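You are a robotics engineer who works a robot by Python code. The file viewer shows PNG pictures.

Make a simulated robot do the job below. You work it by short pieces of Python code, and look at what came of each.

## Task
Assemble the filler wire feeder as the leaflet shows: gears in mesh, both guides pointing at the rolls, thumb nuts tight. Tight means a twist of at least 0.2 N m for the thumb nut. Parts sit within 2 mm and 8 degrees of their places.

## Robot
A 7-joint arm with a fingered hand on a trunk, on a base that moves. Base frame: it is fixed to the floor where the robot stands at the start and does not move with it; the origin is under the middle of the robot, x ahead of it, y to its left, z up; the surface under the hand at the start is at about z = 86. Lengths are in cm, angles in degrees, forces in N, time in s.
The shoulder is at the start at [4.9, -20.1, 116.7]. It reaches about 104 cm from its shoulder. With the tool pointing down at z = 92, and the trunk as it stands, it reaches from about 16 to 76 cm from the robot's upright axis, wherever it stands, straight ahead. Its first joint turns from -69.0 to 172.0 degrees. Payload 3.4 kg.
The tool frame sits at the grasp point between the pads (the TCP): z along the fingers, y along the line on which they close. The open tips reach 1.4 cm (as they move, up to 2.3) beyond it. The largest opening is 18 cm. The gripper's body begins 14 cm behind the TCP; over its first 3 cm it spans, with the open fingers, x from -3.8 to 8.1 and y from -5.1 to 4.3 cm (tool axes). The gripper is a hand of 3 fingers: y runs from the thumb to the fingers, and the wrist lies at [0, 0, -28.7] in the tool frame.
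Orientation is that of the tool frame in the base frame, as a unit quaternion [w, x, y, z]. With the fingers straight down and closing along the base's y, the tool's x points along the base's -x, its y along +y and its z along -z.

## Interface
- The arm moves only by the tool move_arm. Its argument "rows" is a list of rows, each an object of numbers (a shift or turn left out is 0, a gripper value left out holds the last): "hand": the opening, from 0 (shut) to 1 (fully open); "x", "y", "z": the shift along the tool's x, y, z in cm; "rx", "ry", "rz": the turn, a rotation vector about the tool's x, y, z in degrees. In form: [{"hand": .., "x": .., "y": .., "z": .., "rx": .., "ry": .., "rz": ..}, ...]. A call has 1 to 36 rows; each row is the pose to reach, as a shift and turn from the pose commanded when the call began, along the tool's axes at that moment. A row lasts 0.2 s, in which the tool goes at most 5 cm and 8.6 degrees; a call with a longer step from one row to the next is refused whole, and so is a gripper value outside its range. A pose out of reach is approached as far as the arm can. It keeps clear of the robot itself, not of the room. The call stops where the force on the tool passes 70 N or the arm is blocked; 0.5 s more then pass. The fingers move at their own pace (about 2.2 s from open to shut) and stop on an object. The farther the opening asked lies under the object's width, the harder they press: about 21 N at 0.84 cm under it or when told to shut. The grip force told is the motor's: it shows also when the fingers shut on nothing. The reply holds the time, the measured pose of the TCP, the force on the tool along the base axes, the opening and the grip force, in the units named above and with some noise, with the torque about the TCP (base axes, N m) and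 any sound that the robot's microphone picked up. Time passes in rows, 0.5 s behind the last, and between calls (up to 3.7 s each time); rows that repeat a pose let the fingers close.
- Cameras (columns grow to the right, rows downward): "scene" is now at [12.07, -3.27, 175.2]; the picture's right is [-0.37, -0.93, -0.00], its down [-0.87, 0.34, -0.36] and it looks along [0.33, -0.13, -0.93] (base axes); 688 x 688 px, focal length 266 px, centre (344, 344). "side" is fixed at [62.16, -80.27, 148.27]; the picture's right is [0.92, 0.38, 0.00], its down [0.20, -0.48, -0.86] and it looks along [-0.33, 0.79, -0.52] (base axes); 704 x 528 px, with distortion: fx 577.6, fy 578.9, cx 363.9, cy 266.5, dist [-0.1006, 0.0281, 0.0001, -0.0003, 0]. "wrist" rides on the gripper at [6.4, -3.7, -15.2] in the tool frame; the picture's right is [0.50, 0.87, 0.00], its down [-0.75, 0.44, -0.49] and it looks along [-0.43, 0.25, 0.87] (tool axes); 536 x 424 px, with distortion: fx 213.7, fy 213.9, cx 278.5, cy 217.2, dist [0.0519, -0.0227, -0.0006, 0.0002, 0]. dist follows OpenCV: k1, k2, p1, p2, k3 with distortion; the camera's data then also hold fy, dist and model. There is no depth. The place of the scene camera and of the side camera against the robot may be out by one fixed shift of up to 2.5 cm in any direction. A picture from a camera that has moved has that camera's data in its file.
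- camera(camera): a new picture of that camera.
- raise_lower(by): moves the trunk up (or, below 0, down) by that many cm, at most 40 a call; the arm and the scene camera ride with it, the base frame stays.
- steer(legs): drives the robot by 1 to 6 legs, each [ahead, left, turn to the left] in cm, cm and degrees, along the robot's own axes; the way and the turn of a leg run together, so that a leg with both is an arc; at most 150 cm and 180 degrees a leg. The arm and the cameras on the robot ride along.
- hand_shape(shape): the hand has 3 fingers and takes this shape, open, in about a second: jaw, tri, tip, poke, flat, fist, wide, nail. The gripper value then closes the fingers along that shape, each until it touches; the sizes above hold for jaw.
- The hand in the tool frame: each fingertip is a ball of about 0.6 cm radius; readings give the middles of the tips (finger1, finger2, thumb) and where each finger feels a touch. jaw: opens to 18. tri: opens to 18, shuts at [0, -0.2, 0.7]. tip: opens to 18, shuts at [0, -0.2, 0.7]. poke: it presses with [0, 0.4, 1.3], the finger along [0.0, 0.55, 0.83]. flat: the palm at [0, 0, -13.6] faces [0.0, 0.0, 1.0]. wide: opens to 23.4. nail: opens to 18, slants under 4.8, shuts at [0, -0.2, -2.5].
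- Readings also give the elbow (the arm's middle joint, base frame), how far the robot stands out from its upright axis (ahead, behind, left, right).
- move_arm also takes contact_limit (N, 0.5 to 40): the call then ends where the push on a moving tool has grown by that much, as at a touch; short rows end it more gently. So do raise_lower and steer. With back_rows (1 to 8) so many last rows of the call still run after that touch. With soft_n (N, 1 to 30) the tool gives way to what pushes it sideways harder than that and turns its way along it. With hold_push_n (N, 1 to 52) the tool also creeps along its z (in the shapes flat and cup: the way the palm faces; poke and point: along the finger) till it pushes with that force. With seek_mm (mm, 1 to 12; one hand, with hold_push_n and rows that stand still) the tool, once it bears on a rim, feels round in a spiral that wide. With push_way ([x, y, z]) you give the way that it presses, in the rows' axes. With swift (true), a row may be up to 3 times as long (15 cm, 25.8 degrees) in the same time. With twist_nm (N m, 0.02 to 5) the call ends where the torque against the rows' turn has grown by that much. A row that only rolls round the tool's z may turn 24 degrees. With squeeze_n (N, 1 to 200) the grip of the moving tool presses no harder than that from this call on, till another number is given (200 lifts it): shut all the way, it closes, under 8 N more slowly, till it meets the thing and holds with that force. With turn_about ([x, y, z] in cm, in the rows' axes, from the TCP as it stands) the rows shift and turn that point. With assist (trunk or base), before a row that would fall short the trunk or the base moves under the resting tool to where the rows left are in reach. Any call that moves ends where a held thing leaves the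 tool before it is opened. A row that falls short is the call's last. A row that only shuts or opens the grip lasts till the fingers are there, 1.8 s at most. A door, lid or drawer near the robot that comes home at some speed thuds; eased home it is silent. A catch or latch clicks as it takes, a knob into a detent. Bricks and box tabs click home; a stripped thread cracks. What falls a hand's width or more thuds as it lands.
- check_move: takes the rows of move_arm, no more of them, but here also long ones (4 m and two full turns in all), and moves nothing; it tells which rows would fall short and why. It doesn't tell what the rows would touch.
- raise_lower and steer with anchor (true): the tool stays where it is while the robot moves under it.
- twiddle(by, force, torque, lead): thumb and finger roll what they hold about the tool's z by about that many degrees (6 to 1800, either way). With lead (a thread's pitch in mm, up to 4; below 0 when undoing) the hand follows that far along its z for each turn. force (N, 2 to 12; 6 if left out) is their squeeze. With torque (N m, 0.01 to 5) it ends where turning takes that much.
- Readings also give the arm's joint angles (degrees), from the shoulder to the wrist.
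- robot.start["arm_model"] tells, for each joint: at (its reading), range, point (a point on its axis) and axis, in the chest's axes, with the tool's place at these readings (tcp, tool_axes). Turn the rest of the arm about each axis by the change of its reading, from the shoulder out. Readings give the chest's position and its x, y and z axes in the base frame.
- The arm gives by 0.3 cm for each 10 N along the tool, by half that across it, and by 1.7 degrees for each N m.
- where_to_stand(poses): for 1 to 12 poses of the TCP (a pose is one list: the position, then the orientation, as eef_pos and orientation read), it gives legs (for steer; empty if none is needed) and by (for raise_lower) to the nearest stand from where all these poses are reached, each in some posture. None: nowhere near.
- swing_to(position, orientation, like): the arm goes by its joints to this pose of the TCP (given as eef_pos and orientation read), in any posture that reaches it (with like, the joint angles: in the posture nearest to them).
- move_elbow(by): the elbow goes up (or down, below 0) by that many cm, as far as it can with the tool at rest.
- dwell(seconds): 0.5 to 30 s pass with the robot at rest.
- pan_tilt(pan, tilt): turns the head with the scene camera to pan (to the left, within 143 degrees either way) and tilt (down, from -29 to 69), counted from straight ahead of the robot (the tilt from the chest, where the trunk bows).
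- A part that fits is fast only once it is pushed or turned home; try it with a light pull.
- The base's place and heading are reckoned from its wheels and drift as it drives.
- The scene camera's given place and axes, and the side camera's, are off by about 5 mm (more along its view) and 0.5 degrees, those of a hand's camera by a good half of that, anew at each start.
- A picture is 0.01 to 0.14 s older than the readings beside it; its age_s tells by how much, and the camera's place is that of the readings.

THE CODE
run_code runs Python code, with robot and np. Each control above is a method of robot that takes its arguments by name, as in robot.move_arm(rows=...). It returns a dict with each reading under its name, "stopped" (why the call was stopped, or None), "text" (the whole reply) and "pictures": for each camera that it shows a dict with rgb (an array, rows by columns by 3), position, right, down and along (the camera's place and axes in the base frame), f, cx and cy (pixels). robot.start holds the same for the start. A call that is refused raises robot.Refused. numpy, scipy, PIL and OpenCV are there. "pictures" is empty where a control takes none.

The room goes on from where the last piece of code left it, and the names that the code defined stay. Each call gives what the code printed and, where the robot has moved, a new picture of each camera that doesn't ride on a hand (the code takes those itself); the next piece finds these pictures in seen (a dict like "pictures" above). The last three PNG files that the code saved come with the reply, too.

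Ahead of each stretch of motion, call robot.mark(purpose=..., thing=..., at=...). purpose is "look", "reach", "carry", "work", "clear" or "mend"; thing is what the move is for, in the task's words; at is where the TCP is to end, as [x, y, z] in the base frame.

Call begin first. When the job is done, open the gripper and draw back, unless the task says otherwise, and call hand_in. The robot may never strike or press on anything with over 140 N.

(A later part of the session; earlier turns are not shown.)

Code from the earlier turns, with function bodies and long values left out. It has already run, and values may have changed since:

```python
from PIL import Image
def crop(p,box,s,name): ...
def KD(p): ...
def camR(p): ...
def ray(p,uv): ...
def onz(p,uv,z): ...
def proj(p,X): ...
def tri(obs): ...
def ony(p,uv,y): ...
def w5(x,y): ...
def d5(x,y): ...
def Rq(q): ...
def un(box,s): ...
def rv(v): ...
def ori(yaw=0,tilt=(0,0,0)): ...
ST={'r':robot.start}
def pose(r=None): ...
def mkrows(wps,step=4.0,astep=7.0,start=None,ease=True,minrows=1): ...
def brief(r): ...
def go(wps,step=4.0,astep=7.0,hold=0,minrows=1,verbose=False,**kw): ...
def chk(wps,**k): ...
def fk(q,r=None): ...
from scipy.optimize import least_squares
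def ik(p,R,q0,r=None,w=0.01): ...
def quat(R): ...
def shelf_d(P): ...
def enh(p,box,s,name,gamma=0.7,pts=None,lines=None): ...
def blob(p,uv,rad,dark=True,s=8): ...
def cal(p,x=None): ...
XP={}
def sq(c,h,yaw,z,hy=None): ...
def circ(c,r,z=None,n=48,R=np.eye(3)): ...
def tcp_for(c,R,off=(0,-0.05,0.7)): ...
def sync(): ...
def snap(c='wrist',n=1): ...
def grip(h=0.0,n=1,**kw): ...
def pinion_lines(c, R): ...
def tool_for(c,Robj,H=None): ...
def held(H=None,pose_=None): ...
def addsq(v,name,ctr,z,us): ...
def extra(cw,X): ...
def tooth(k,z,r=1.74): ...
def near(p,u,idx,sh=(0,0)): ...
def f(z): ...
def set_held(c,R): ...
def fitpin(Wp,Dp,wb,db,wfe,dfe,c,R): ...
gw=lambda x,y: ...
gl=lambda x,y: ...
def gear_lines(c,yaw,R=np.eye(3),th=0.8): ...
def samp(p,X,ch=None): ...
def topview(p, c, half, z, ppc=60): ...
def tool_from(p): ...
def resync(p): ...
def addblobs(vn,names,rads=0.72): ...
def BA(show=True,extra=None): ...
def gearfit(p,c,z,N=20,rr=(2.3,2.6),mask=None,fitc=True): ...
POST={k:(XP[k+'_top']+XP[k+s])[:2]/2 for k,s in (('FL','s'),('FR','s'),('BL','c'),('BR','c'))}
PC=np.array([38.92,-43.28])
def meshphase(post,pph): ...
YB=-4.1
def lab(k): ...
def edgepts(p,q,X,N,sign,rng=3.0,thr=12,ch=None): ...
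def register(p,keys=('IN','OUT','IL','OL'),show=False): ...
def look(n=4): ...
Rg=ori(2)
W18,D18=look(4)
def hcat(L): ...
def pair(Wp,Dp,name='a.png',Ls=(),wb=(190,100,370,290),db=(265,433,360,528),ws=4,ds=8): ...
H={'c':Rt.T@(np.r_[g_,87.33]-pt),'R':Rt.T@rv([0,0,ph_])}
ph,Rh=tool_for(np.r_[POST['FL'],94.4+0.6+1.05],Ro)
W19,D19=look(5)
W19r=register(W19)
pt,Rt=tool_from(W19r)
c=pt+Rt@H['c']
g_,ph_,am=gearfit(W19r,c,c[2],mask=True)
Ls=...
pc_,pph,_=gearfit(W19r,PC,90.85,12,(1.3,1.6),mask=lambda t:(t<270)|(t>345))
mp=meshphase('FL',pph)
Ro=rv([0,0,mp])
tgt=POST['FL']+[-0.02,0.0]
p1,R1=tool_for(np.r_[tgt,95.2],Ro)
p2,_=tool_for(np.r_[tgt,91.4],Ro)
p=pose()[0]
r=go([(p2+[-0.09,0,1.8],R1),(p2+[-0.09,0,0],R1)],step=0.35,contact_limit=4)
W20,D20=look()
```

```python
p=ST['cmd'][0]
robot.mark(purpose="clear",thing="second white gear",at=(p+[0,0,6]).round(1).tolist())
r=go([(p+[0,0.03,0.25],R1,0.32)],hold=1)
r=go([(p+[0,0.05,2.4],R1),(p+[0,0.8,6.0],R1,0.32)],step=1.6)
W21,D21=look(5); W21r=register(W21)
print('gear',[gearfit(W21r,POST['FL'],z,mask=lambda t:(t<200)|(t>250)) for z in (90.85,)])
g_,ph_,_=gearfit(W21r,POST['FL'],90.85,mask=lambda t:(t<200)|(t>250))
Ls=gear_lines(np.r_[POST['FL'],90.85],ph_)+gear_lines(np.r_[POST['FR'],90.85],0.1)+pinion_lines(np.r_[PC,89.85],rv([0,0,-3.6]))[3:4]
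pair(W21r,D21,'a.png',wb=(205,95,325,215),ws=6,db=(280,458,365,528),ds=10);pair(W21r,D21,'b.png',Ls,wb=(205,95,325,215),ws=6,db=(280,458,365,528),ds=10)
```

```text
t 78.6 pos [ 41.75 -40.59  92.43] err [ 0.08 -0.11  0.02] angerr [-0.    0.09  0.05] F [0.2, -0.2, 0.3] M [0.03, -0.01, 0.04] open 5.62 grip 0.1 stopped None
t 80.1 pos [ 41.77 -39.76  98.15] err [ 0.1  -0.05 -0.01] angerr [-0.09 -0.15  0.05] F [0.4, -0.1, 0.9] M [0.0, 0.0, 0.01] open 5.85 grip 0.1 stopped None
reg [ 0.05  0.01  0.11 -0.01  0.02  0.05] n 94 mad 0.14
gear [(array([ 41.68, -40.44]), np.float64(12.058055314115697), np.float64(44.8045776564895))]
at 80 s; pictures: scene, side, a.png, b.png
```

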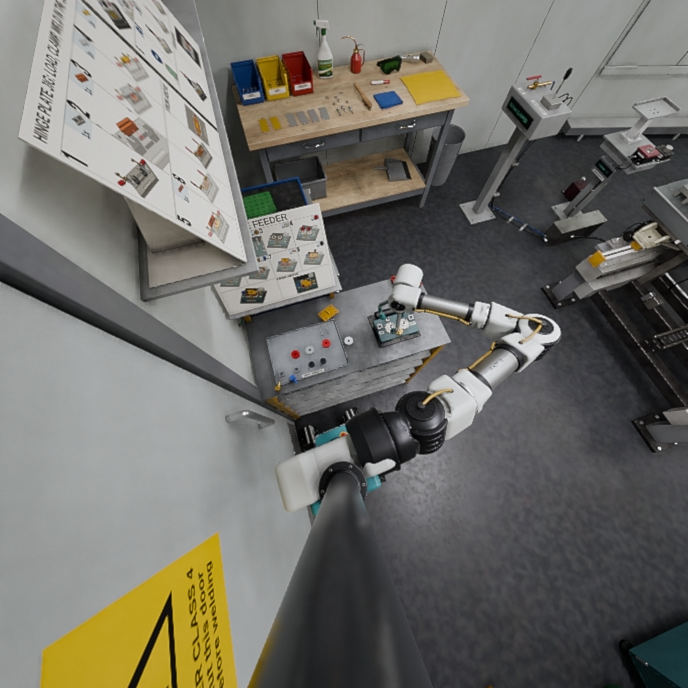

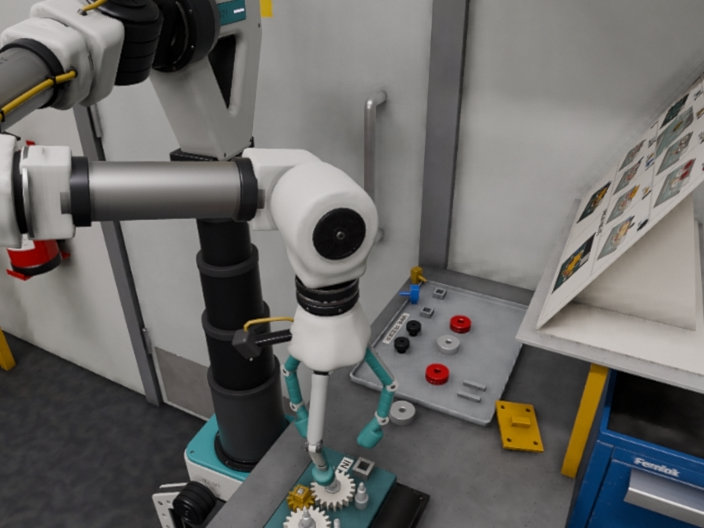

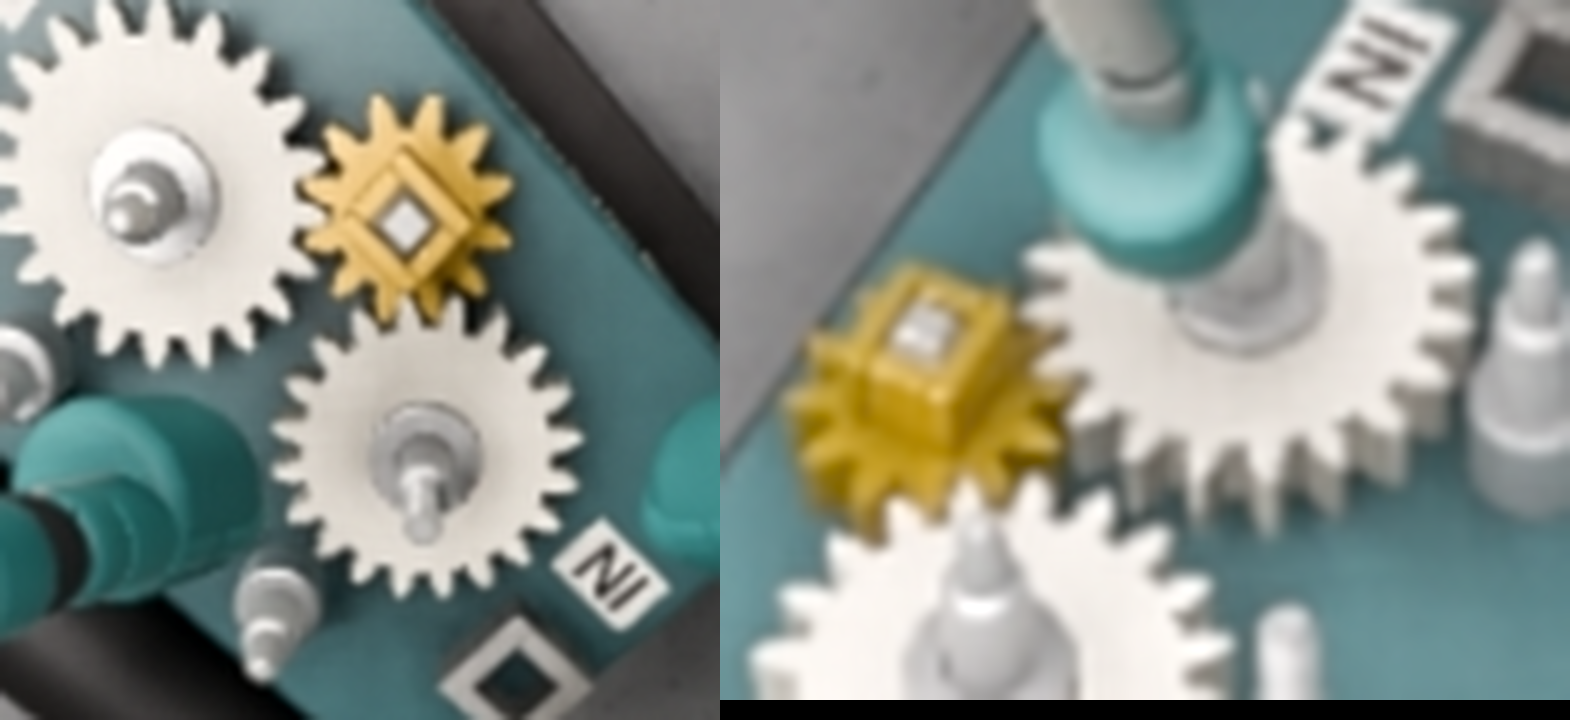

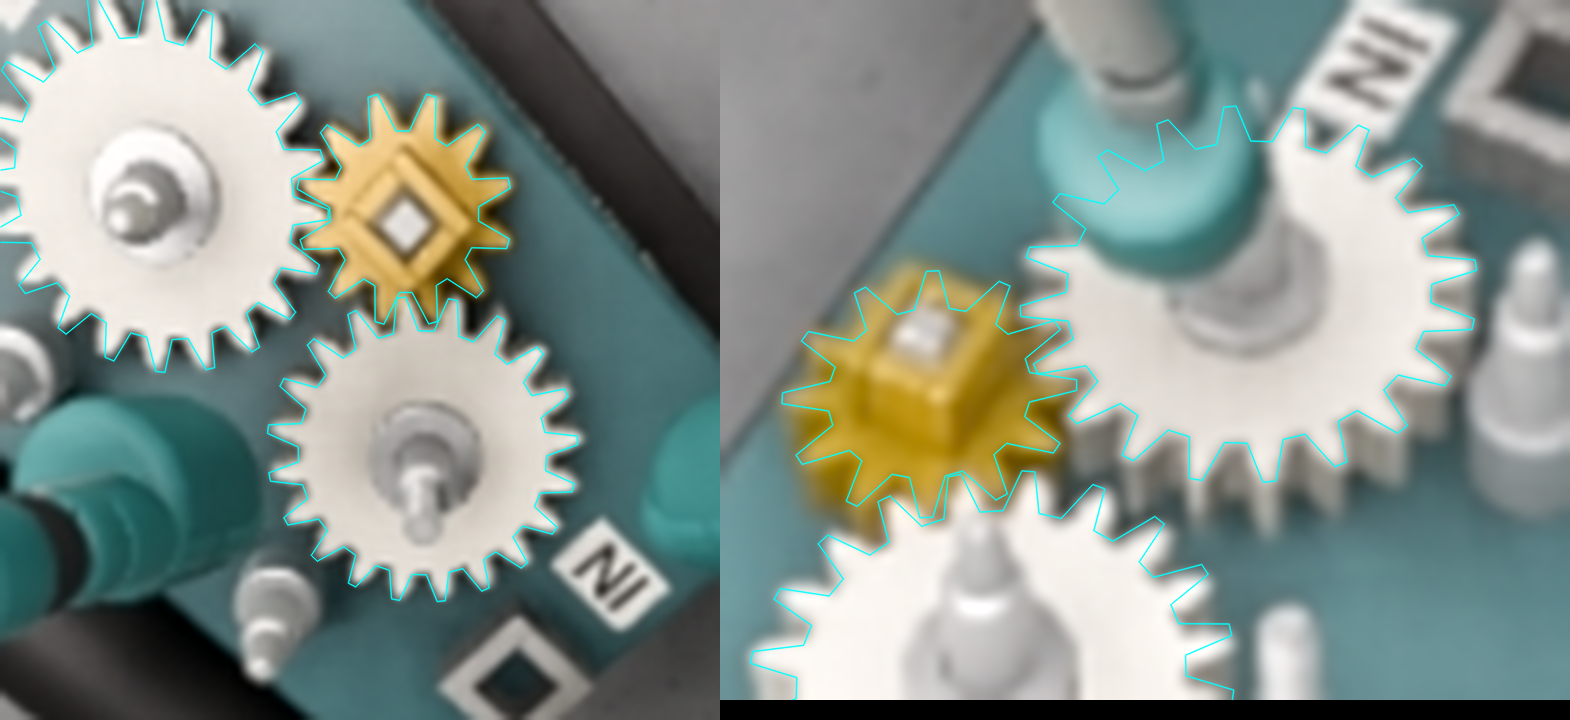

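```python
POST['FL']=np.array([41.72,-40.45]);POST['FR']=np.array([41.32,-46.48])
def circfit(p,c,z,r,rb=0.56,ch=None,sign=0,thr=10,rng0=4.0):
    q=cal(p); th=np.radians(np.arange(0,360,5.)); N=np.c_[np.cos(th),np.sin(th),0*th]; x=np.r_[c[:2],r,rb]
    for rg in (rng0,2,1.2):
        U,nn,ok=edgepts(p,q,np.r_[x[:2],z]+x[2]*N,N,sign,rg,thr,ch)
        # leave out stretches next to the teal fingers
        Im=samp(p,np.r_[x[:2],z]+(x[2]+0.12)*N)[0]; ok&=(Im[:,1]-Im[:,0])<35
        U2,n2,ok2=edgepts(p,q,np.r_[x[:2],z]+x[3]*N,N,-1,min(rg,3),thr,ch)
        f=lambda x:np.r_[((proj(q,np.r_[x[:2],z]+x[2]*N[ok])-U[ok])*nn[ok]).sum(1),0.6*((proj(q,np.r_[x[:2],z]+x[3]*N[ok2])-U2[ok2])*n2[ok2]).sum(1),(x[2]-r)/0.2,(x[3]-rb)/0.2]
        s=least_squares(f,x,loss='cauchy',f_scale=0.4); x=s.x
    print('circ',x,'n',ok.sum(),ok2.sum(),'mad',np.median(abs(s.fun)).round(2)); return x
def holeguess(p,c,z):
    q=cal(p); u=blob(p,proj(q,np.r_[c[:2],z])[0],12); return onz(q,u,z)[:2]
resync(W21r)
C=XP['red1'][:2].copy(); Rg=ori(26)
robot.mark(purpose="reach",thing="first red drive roll",at=[*C.round(1).tolist(),87.9])
r=go([((43,-30,98),ori(14),0.27),(np.r_[C+[-0.4,-2],92.3],Rg,0.27),(np.r_[C,90.0],Rg,0.27)],hold=1)
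W22,D22=look(4); resync(W22); redch=lambda g:g[...,0]
x=circfit(W22,holeguess(W22,C,87.62),87.62,1.9,ch=redch)
pair(W22,D22,Ls=[circ(np.r_[x[:2],87.62],x[2]),circ(np.r_[x[:2],87.62],x[3])],db=(400,330,480,410),ds=9)
```

```text
tool [ 41.73 -39.76  98.1 ] [ 41.77 -39.76  98.15]
t 82.4 pos [ 46.39 -11.85  90.29] err [-0.18  0.    0.29] angerr [-0.05  0.22  0.13] F [-0.9, 0.4, 0.1] M [0.01, -0.02, 0.01] open 4.88 grip 0.1 stopped None
tool [ 46.45 -11.82  90.26] [ 46.39 -11.85  90.29]
circ [ 46.64 -11.93   1.92   0.54] n 62 72 mad 0.26
at 82 s; pictures: scene, side, a.png
```

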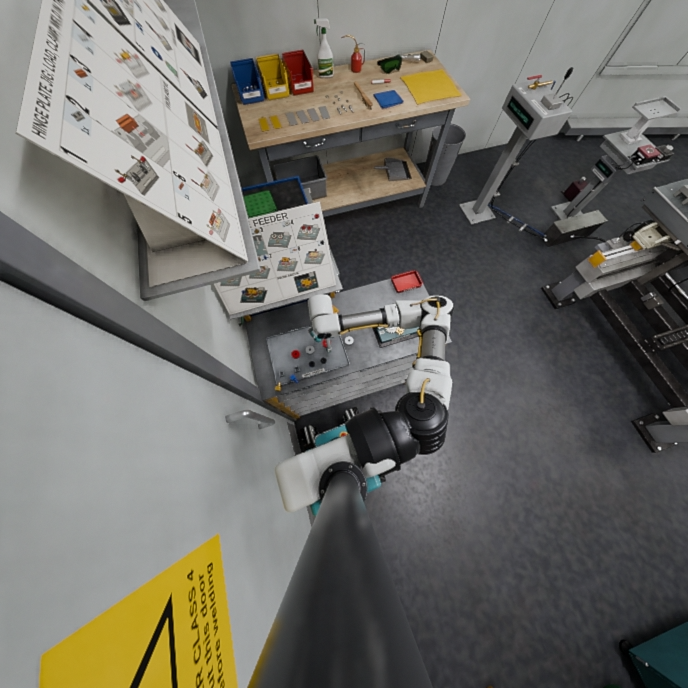

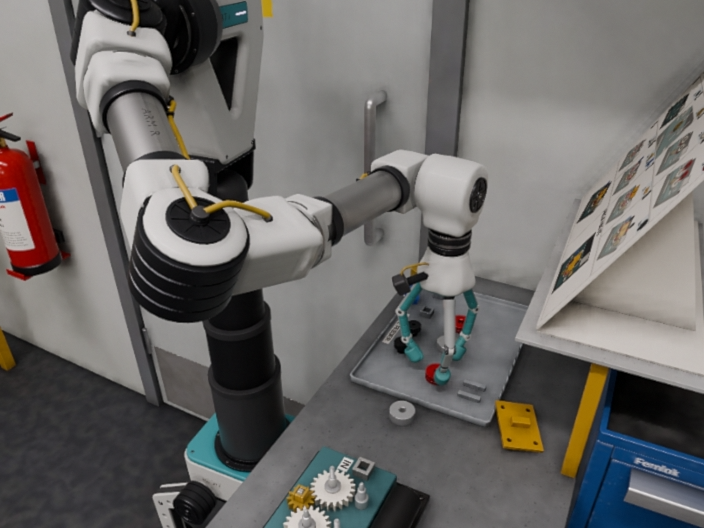

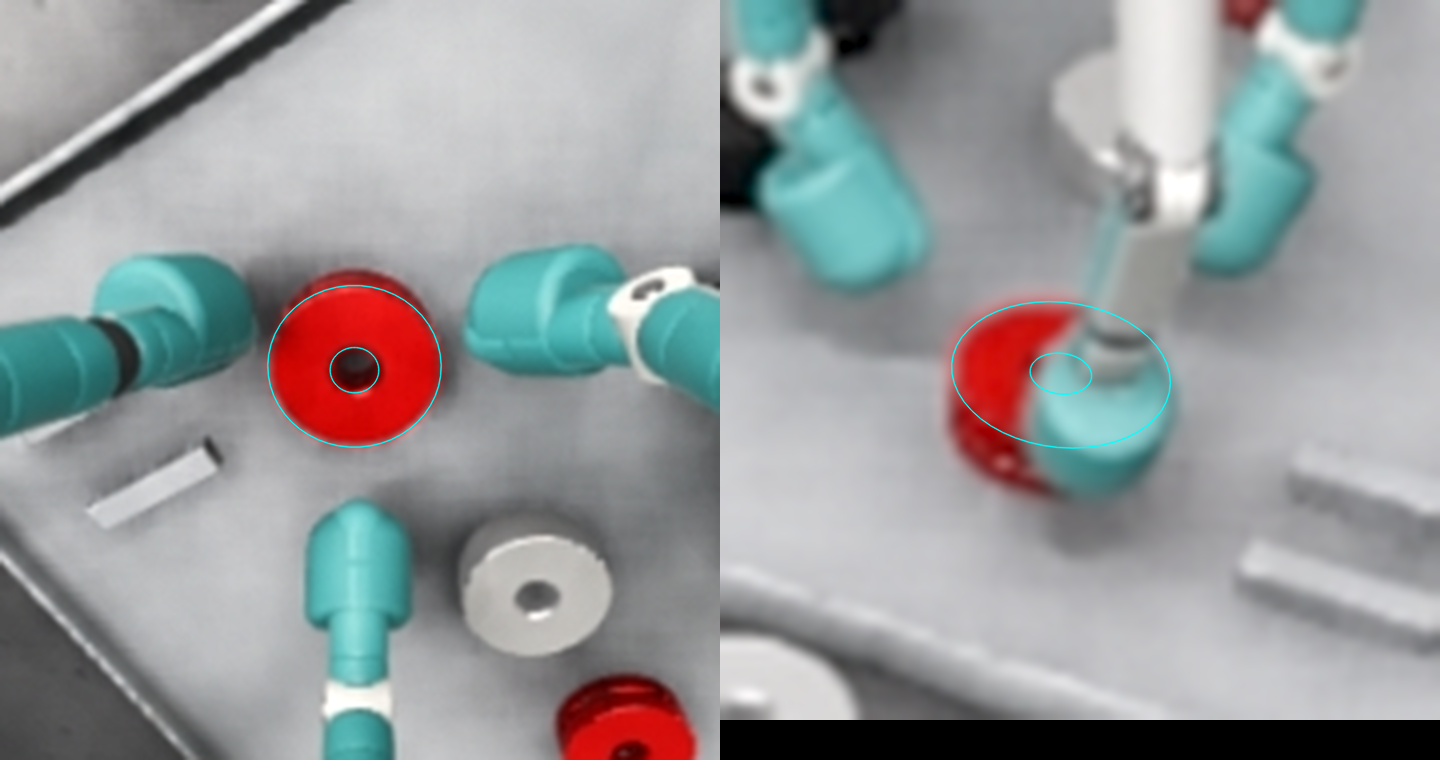

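```python
def pick_round(C,ztop,zt,Rg,r0=1.92,rb=0.54,sq_=10,ch=None,sign=0):
    global H
    r=go([(np.r_[C,zt+1.2],Rg),(np.r_[C,zt],Rg)],step=0.45,contact_limit=3)
    Wt=snap('wrist',2); pt,Rt=tool_from(Wt); x=circfit(Wt,C,ztop,r0,rb,ch=ch,sign=sign)
    if r['eef_pos'][2]>zt+0.3 or np.linalg.norm(x[:2]-pt[:2])>0.4 or abs(x[2]-r0)>0.15:
        print('NOT CLOSING',pt); return False
    r=grip(0,1,squeeze_n=sq_)
    Wt=snap('wrist',3); pt,Rt=tool_from(Wt); x=circfit(Wt,pt[:2],ztop,r0,rb,ch=ch,sign=sign); resync(Wt)
    H={'c':Rt.T@(np.r_[x[:2],ztop]-pt),'R':Rt.T}; print('held',H['c']); return True
def hover_round(post,ztop_hover,yaw,via,r0=1.92,rb=0.54,ch=None,sign=0,db=(265,433,360,528)):
    p,R=ST['cmd']; Rh=ori(yaw); ph=np.r_[POST[post],ztop_hover]-Rh@H['c']
    r=go([(p+[0,0,2.5],R)]+via+[(ph+[0,1.5,max(98.2-ph[2],0.8)],Rh),(ph,Rh)],step=3.5,hold=1)
    Wp,Dp=look(4); Wr=register(Wp); pt,Rt=tool_from(Wr); c=pt+Rt@H['c']; x=circfit(Wr,c,c[2],r0,rb,ch=ch,sign=sign); print('pred',c,'post',POST[post])
    ST['cmd']=(pt,Rt); H['c']=Rt.T@(np.r_[x[:2],c[2]]-pt)
    pair(Wr,Dp,Ls=[circ(np.r_[x[:2],c[2]],x[2]),circ(np.r_[x[:2],c[2]],x[3])]+[circ(XP[k],0.25) for k in ('FL_top','BL_top','BR_top','FR_top')],db=db)
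    return Wr,Dp
if pick_round(x[:2]+[-0.03,0.02],87.62,87.95,Rg,ch=redch):
    robot.mark(purpose="carry",thing="first red drive roll",at=[41.3,-46.5,93.0])
    W23,D23=hover_round('FR',93.6+0.7+1.4,26,[((44.5,-24,97),Rg),((42.5,-36,98.3),Rg)],ch=redch)
```

```text
t 84.2 pos [ 46.69 -12.1   87.83] err [ 0.08 -0.19 -0.12] angerr [ 0.1  -0.45  0.02] F [-0.6, -0.1, 0.3] M [0.0, 0.04, 0.0] open 4.88 grip 0.0 stopped None
circ [ 46.63 -11.93   1.92   0.53] n 66 72 mad 0.24
t 85.6 pos [ 46.73 -12.07  87.81] err [ 0.12 -0.16 -0.14] angerr [ 0.21 -0.42 -0.1 ] F [1.0, -0.6, -0.9] M [0.02, 0.0, 0.02] open 3.34 grip 7.1 stopped None
[[2.1, 1.22, 0.71], [-2.11, 1.13, 0.69], [0.03, -2.04, 0.69]] ['touch: [[1.69, 1.05, 0.82], [-1.66, 1.05, 0.67], [0.09, -1.65, 0.62]]']
circ [ 46.6  -11.93   1.93   0.54] n 63 72 mad 0.28
tool [ 46.66 -12.04  87.88] [ 46.73 -12.07  87.81]
held [0.01 0.13 0.26]
t 89.3 pos [ 41.38 -46.51  96.02] err [-0.    0.08  0.06] angerr [-0.19  0.31  0.02] F [0.4, -0.4, -0.6] M [0.0, 0.0, 0.0] open 3.34 grip 9.6 stopped None
reg [-0.05  0.01  0.17  0.   -0.01  0.01] n 96 mad 0.15
circ [ 41.24 -46.15   1.91   0.49] n 56 57 mad 0.24
pred [ 41.32 -46.29  95.64] post [ 41.32 -46.48]
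at 89 s; pictures: scene, side, a.png
```

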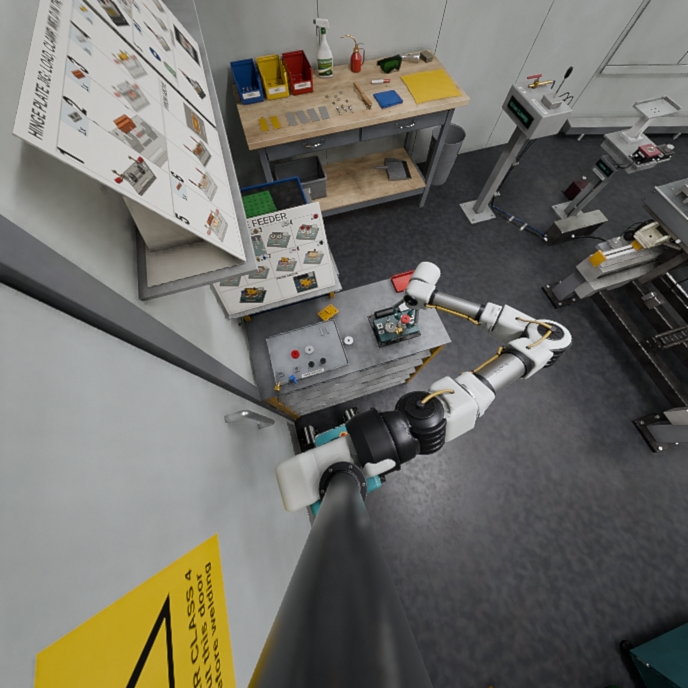

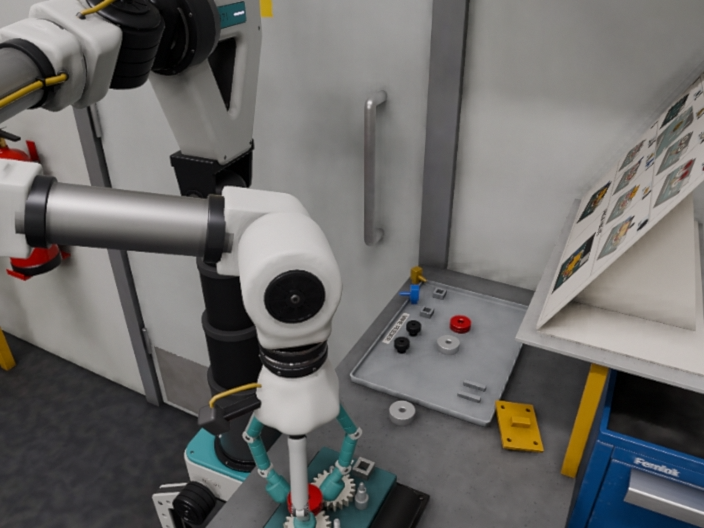

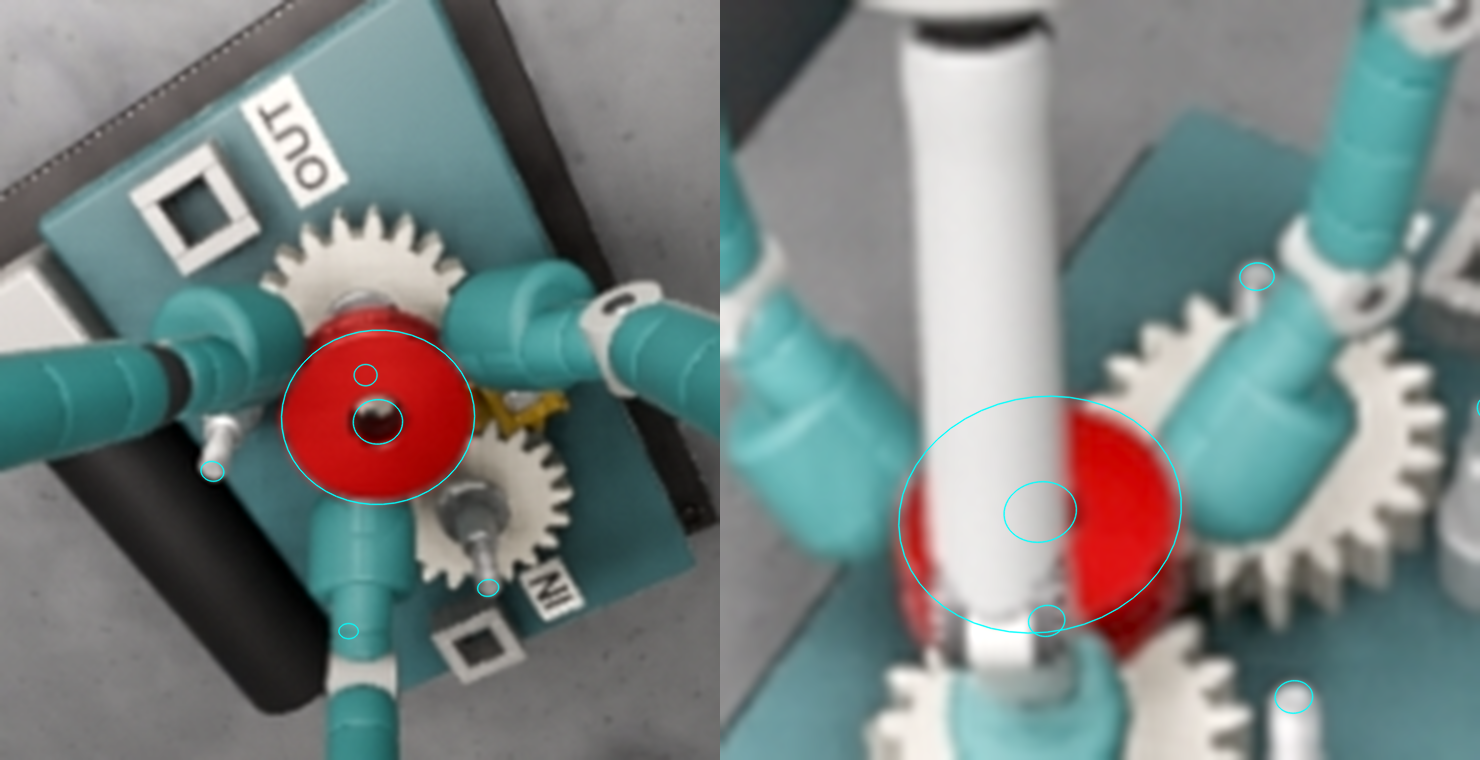

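```python
def lower_round(post,ztop,yaw,adj=(0,0),lim=4,step=0.35):
    R=ori(yaw); p0=ST['cmd'][0]; p2=np.r_[POST[post]+adj,ztop]-R@H['c']
    r=go([(np.r_[p2[:2],p0[2]-0.35],R),(p2,R)],step=step,contact_limit=lim); 
    p,Rt=pose(); print('top now',p+Rt@H['c']); return r,p2
r,p2=lower_round('FR',92.45,26,(0,0.04))
W24,D24=look();pair(W24,D24)
```

```text
t 92.0 pos [ 41.54 -46.67  93.05] err [0.08 0.02 0.34] angerr [ 0.21 -0.42  0.13] F [-0.2, 0.4, -0.4] M [0.01, -0.05, -0.01] open 3.29 grip 9.8 stopped None
top now [ 41.4  -46.42  92.79]
at 92 s; pictures: scene, side, a.png
```

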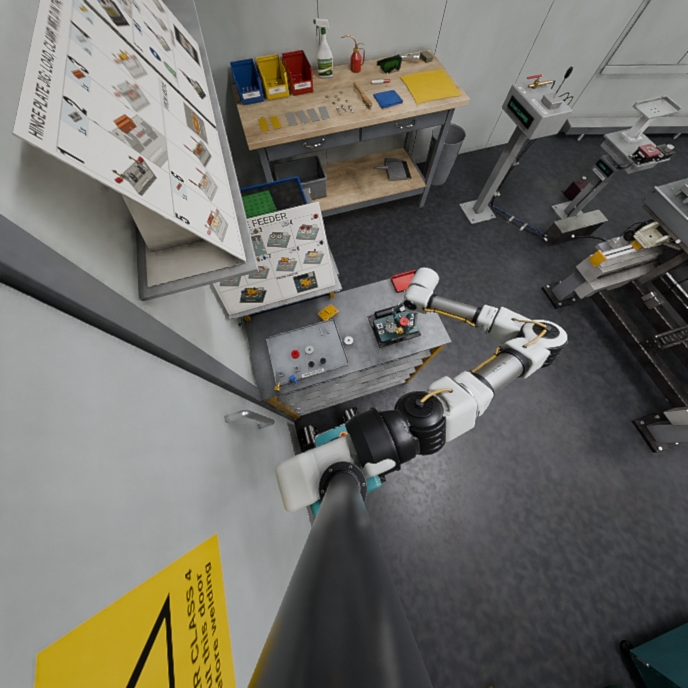

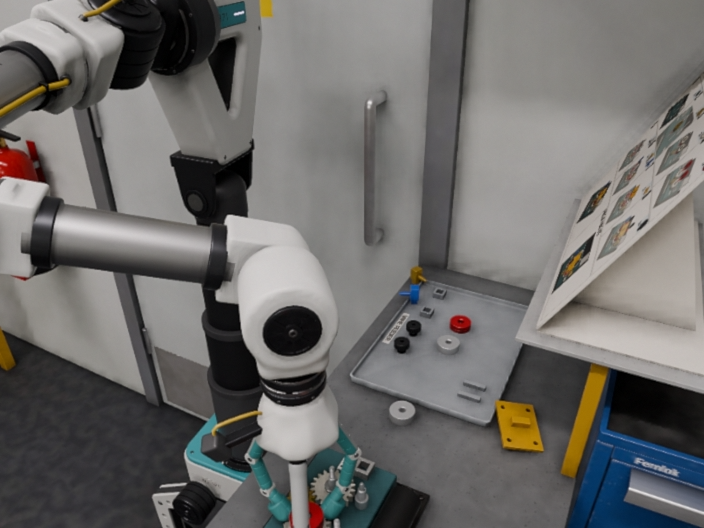

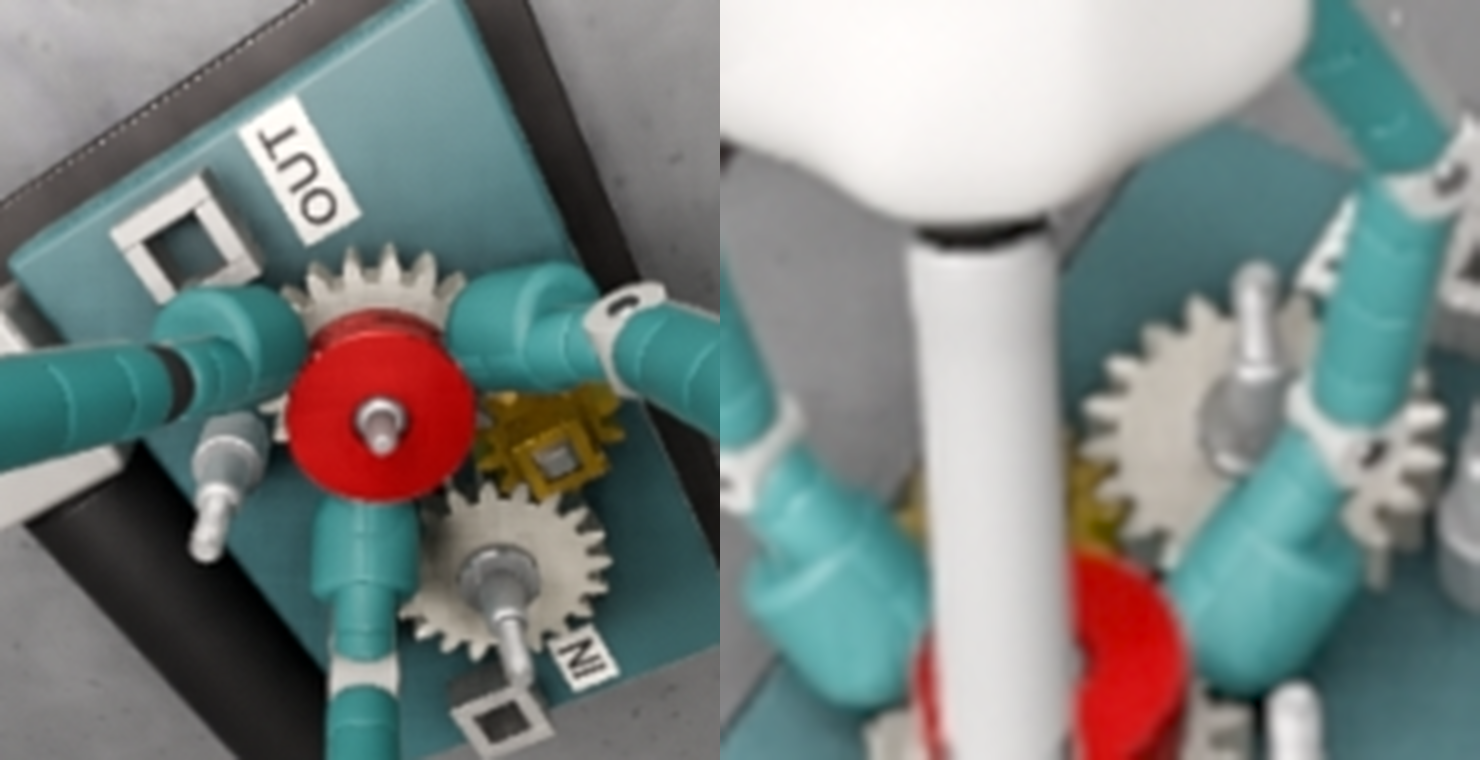

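```python
def release_and_go(thing,h_open,nxt,nthing,at,rise=98.0,dz=-0.15):
    p,R=ST['cmd']
    robot.mark(purpose="clear",thing=thing,at=[round(p[0],1),round(p[1],1),rise])
    go([(p+[0,0,dz],R,h_open)],hold=1)
    r=go([(np.r_[p[:2],p[2]+2.2],R),(np.r_[p[:2]+[0,0.8],rise],R)],step=2.0)
    Wp=snap('wrist',4)
    robot.mark(purpose="reach",thing=nthing,at=at)
    resync(Wp); r=go(nxt,hold=1); return Wp
C=XP['red2'][:2].copy()
W25=release_and_go("first red drive roll",0.25,[((43,-32,98),Rg,0.27),(np.r_[C+[-0.4,-3],92.8],Rg,0.27),(np.r_[C,90.0],Rg,0.27)],"second red drive roll",[46.6,2.4,87.9])
W26,D26=look(4); resync(W26)
x=circfit(W26,holeguess(W26,C,87.62),87.62,1.9,ch=redch)
pair(W26,D26,Ls=[circ(np.r_[x[:2],87.62],x[2]),circ(np.r_[x[:2],87.62],x[3])],db=(280,458,365,528),ds=9)
W25r=register(W25); pair(W25r,D26,'b.png',Ls=[circ(np.r_[POST['FR'],92.57],1.9)],wb=(220,120,340,240),ws=6,db=(280,458,365,528),ds=9)
```

```text
t 93.0 pos [ 41.58 -46.73  92.83] err [ 0.12 -0.04  0.27] angerr [ 0.08 -0.34  0.02] F [-0.1, 0.3, 0.0] M [-0.04, 0.02, -0.01] open 4.58 grip 0.0 stopped None
t 94.3 pos [ 41.51 -45.93  98.25] err [ 0.05 -0.04  0.25] angerr [ 0.08 -0.34  0.02] F [-0.9, -0.2, 0.7] M [0.01, -0.01, -0.01] open 4.49 grip 0.0 stopped None
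tool [ 41.45 -45.93  98.29] [ 41.51 -45.93  98.25]
t 98.1 pos [46.63  2.56 89.86] err [-0.01  0.17 -0.14] angerr [0.11 0.03 0.02] F [1.3, 0.1, 0.4] M [0.01, -0.01, 0.04] open 4.71 grip 0.0 stopped None
tool [46.77  2.43 90.04] [46.63  2.56 89.86]
circ [46.75  2.43  1.9   0.55] n 59 72 mad 0.16
reg [-0.04  0.01  0.03 -0.01 -0.   -0.01] n 94 mad 0.19
at 98 s; pictures: scene, side, a.png, b.png
```

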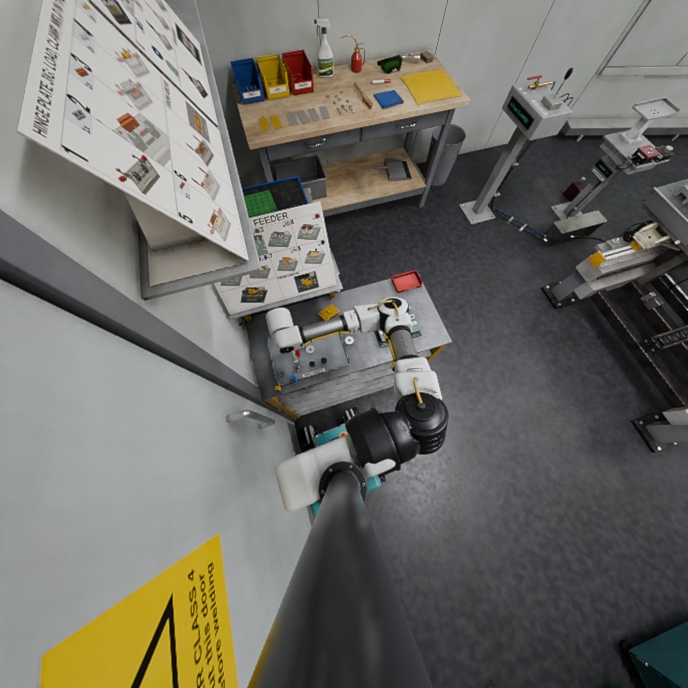

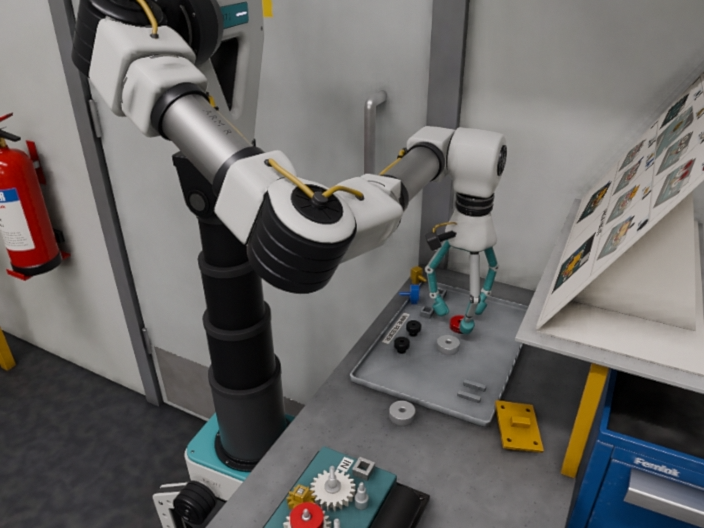

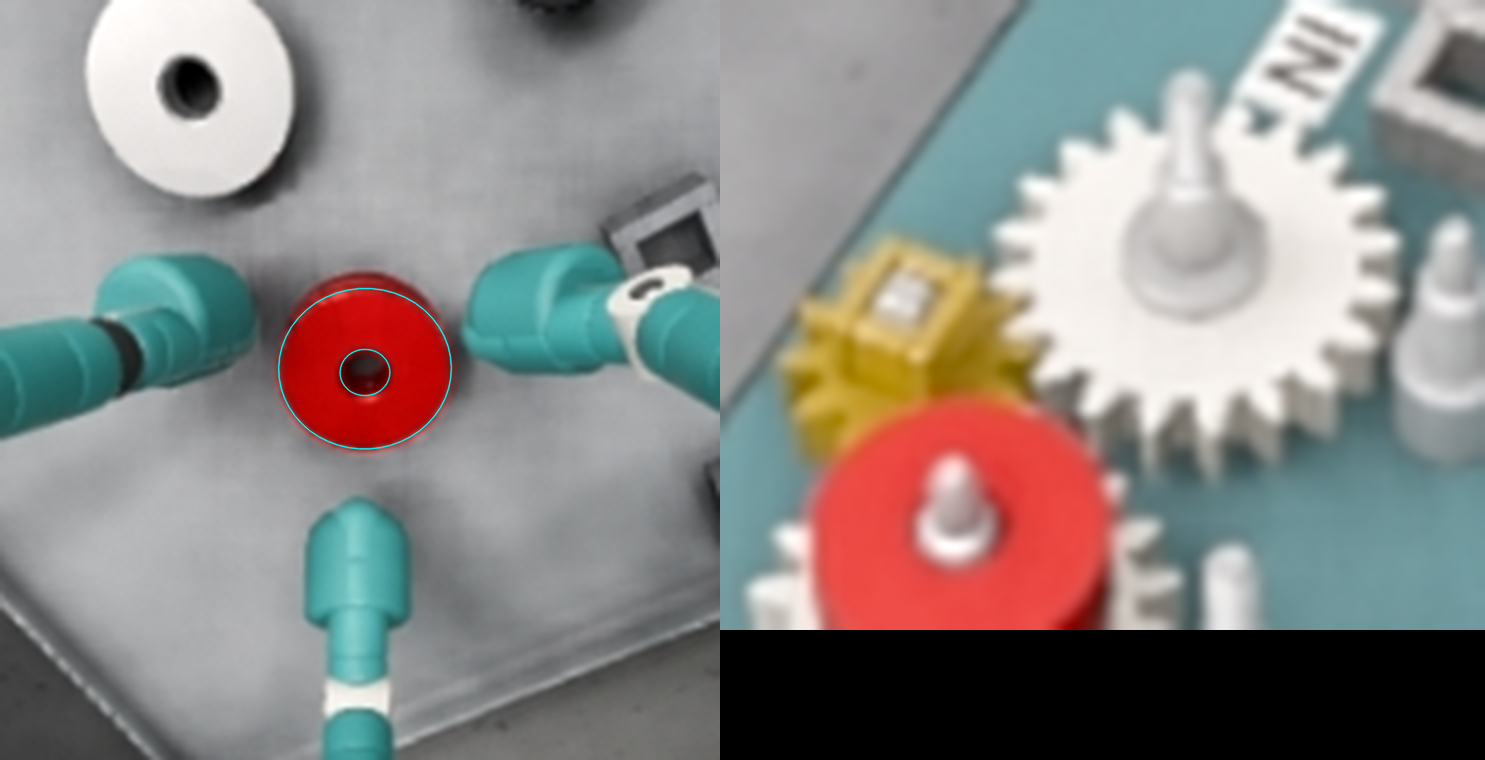

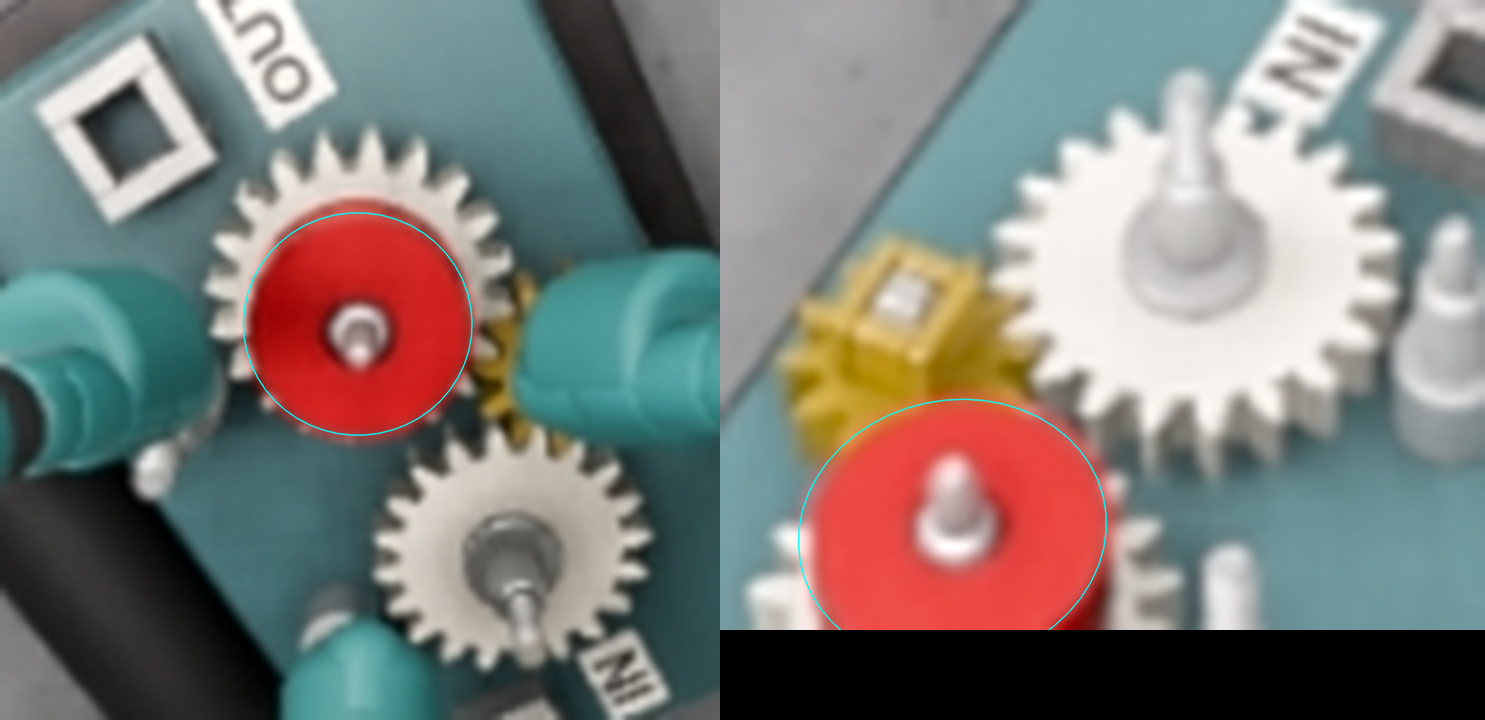

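```python
if pick_round(x[:2]+[-0.06,0.03],87.62,88.0,Rg,ch=redch):
    robot.mark(purpose="carry",thing="second red drive roll",at=[41.7,-40.5,93.0])
    W27,D27=hover_round('FL',94.4+0.6+1.4,26,[((45.5,-6,94.5),Rg),((42.5,-30,98.3),Rg)],ch=redch)
```

```text
t 99.9 pos [46.61  2.33 87.78] err [-0.08 -0.13 -0.22] angerr [0.   0.   0.02] F [-0.7, 0.2, -0.1] M [-0.03, 0.0, 0.03] open 4.71 grip 0.1 stopped None
circ [46.77  2.46  1.93  0.56] n 67 72 mad 0.31
t 101.6 pos [46.6   2.34 87.77] err [-0.09 -0.12 -0.23] angerr [0.11 0.03 0.02] F [-0.5, 0.6, -0.6] M [0.02, 0.03, -0.02] open 3.33 grip 8.1 stopped None
[[1.91, 1.05, 0.76], [-2.21, 1.13, 0.71], [0.04, -2.01, 0.74]] ['touch: [[1.6, 0.93, 0.71], [-1.76, 1.09, 0.63], [-0.09, -1.64, 0.58]]']
circ [46.77  2.55  1.93  0.53] n 59 72 mad 0.3
tool [46.65  2.27 87.96] [46.6   2.34 87.77]
held [-0.23  0.2   0.34]
t 105.2 pos [ 41.51 -40.74  96.91] err [-0.09 -0.01  0.17] angerr [-0.05  0.22  0.13] F [-0.3, -0.5, -1.3] M [-0.02, 0.05, -0.04] open 3.16 grip 10.6 stopped None
reg [ 0.12  0.02  0.02 -0.03  0.03  0.03] n 65 mad 0.23
circ [ 41.59 -40.27   1.91   0.48] n 54 66 mad 0.2
pred [ 41.63 -40.38  96.55] post [ 41.72 -40.45]
at 105 s; pictures: scene, side, a.png
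```

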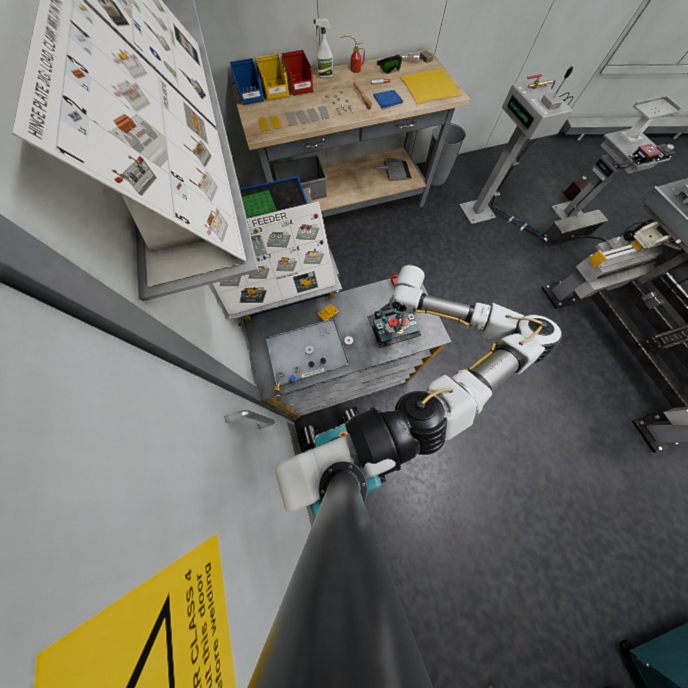

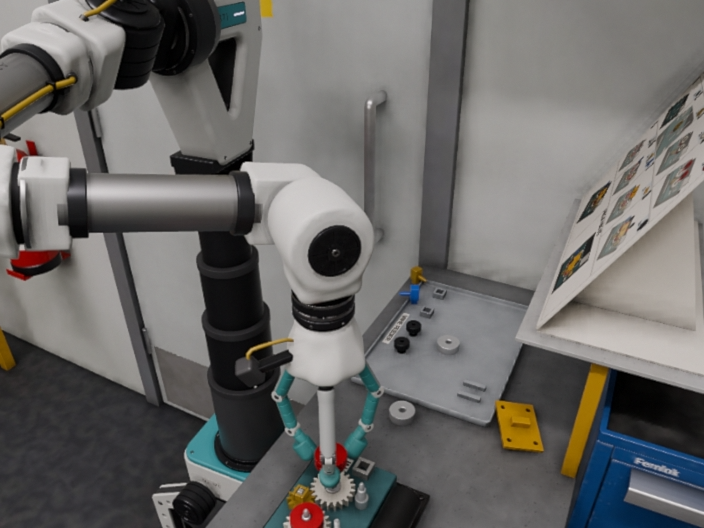

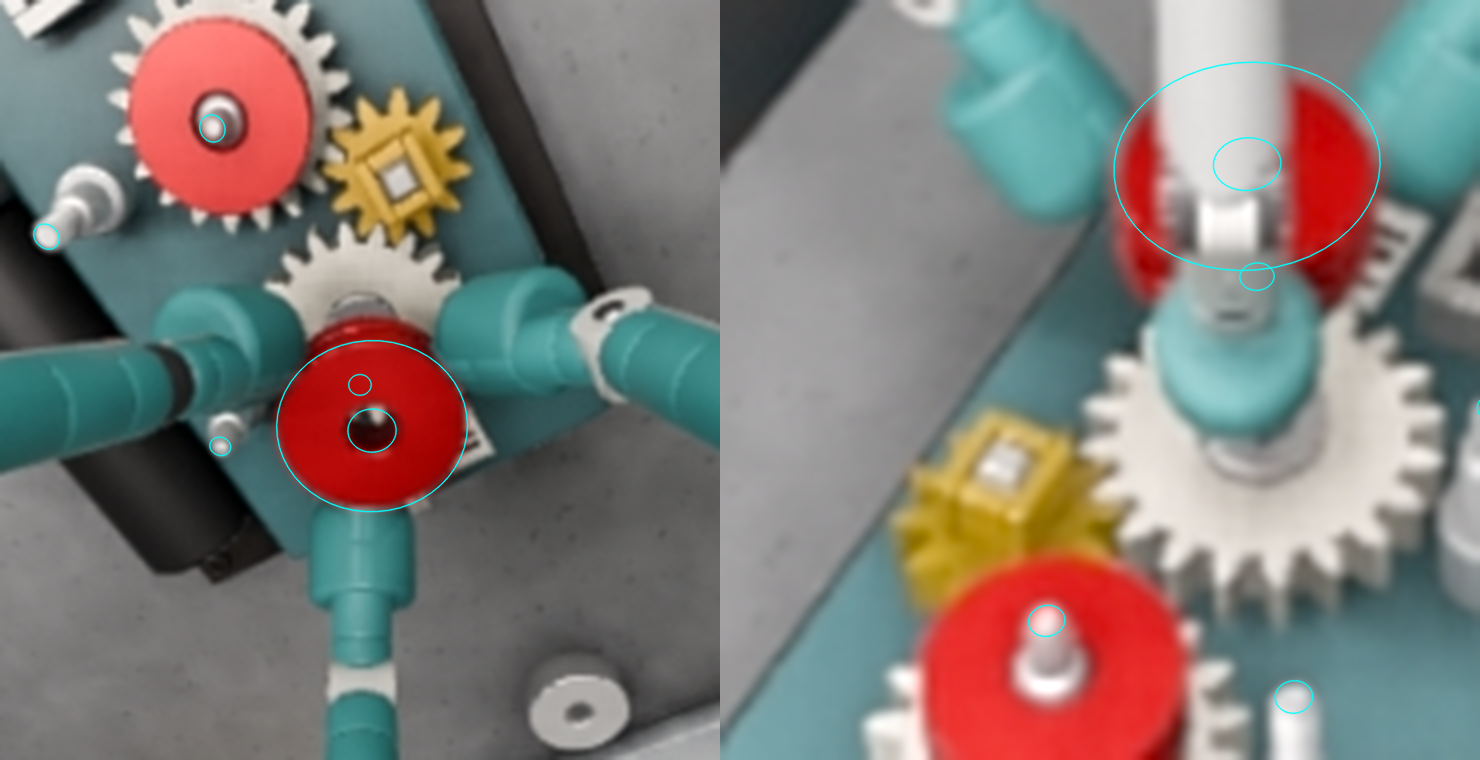

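```python
r,p2=lower_round('FL',92.45,26,(0.02,0.07))
W28,D28=look();pair(W28,D28)
```

```text
t 108.2 pos [ 41.71 -40.69  92.87] err [0.05 0.07 0.08] angerr [-0.27  0.17 -0.12] F [-0.3, -0.2, 0.1] M [0.03, 0.01, 0.04] open 3.24 grip 10.3 stopped None
top now [ 41.79 -40.31  92.52]
at 108 s; pictures: scene, side, a.png
```

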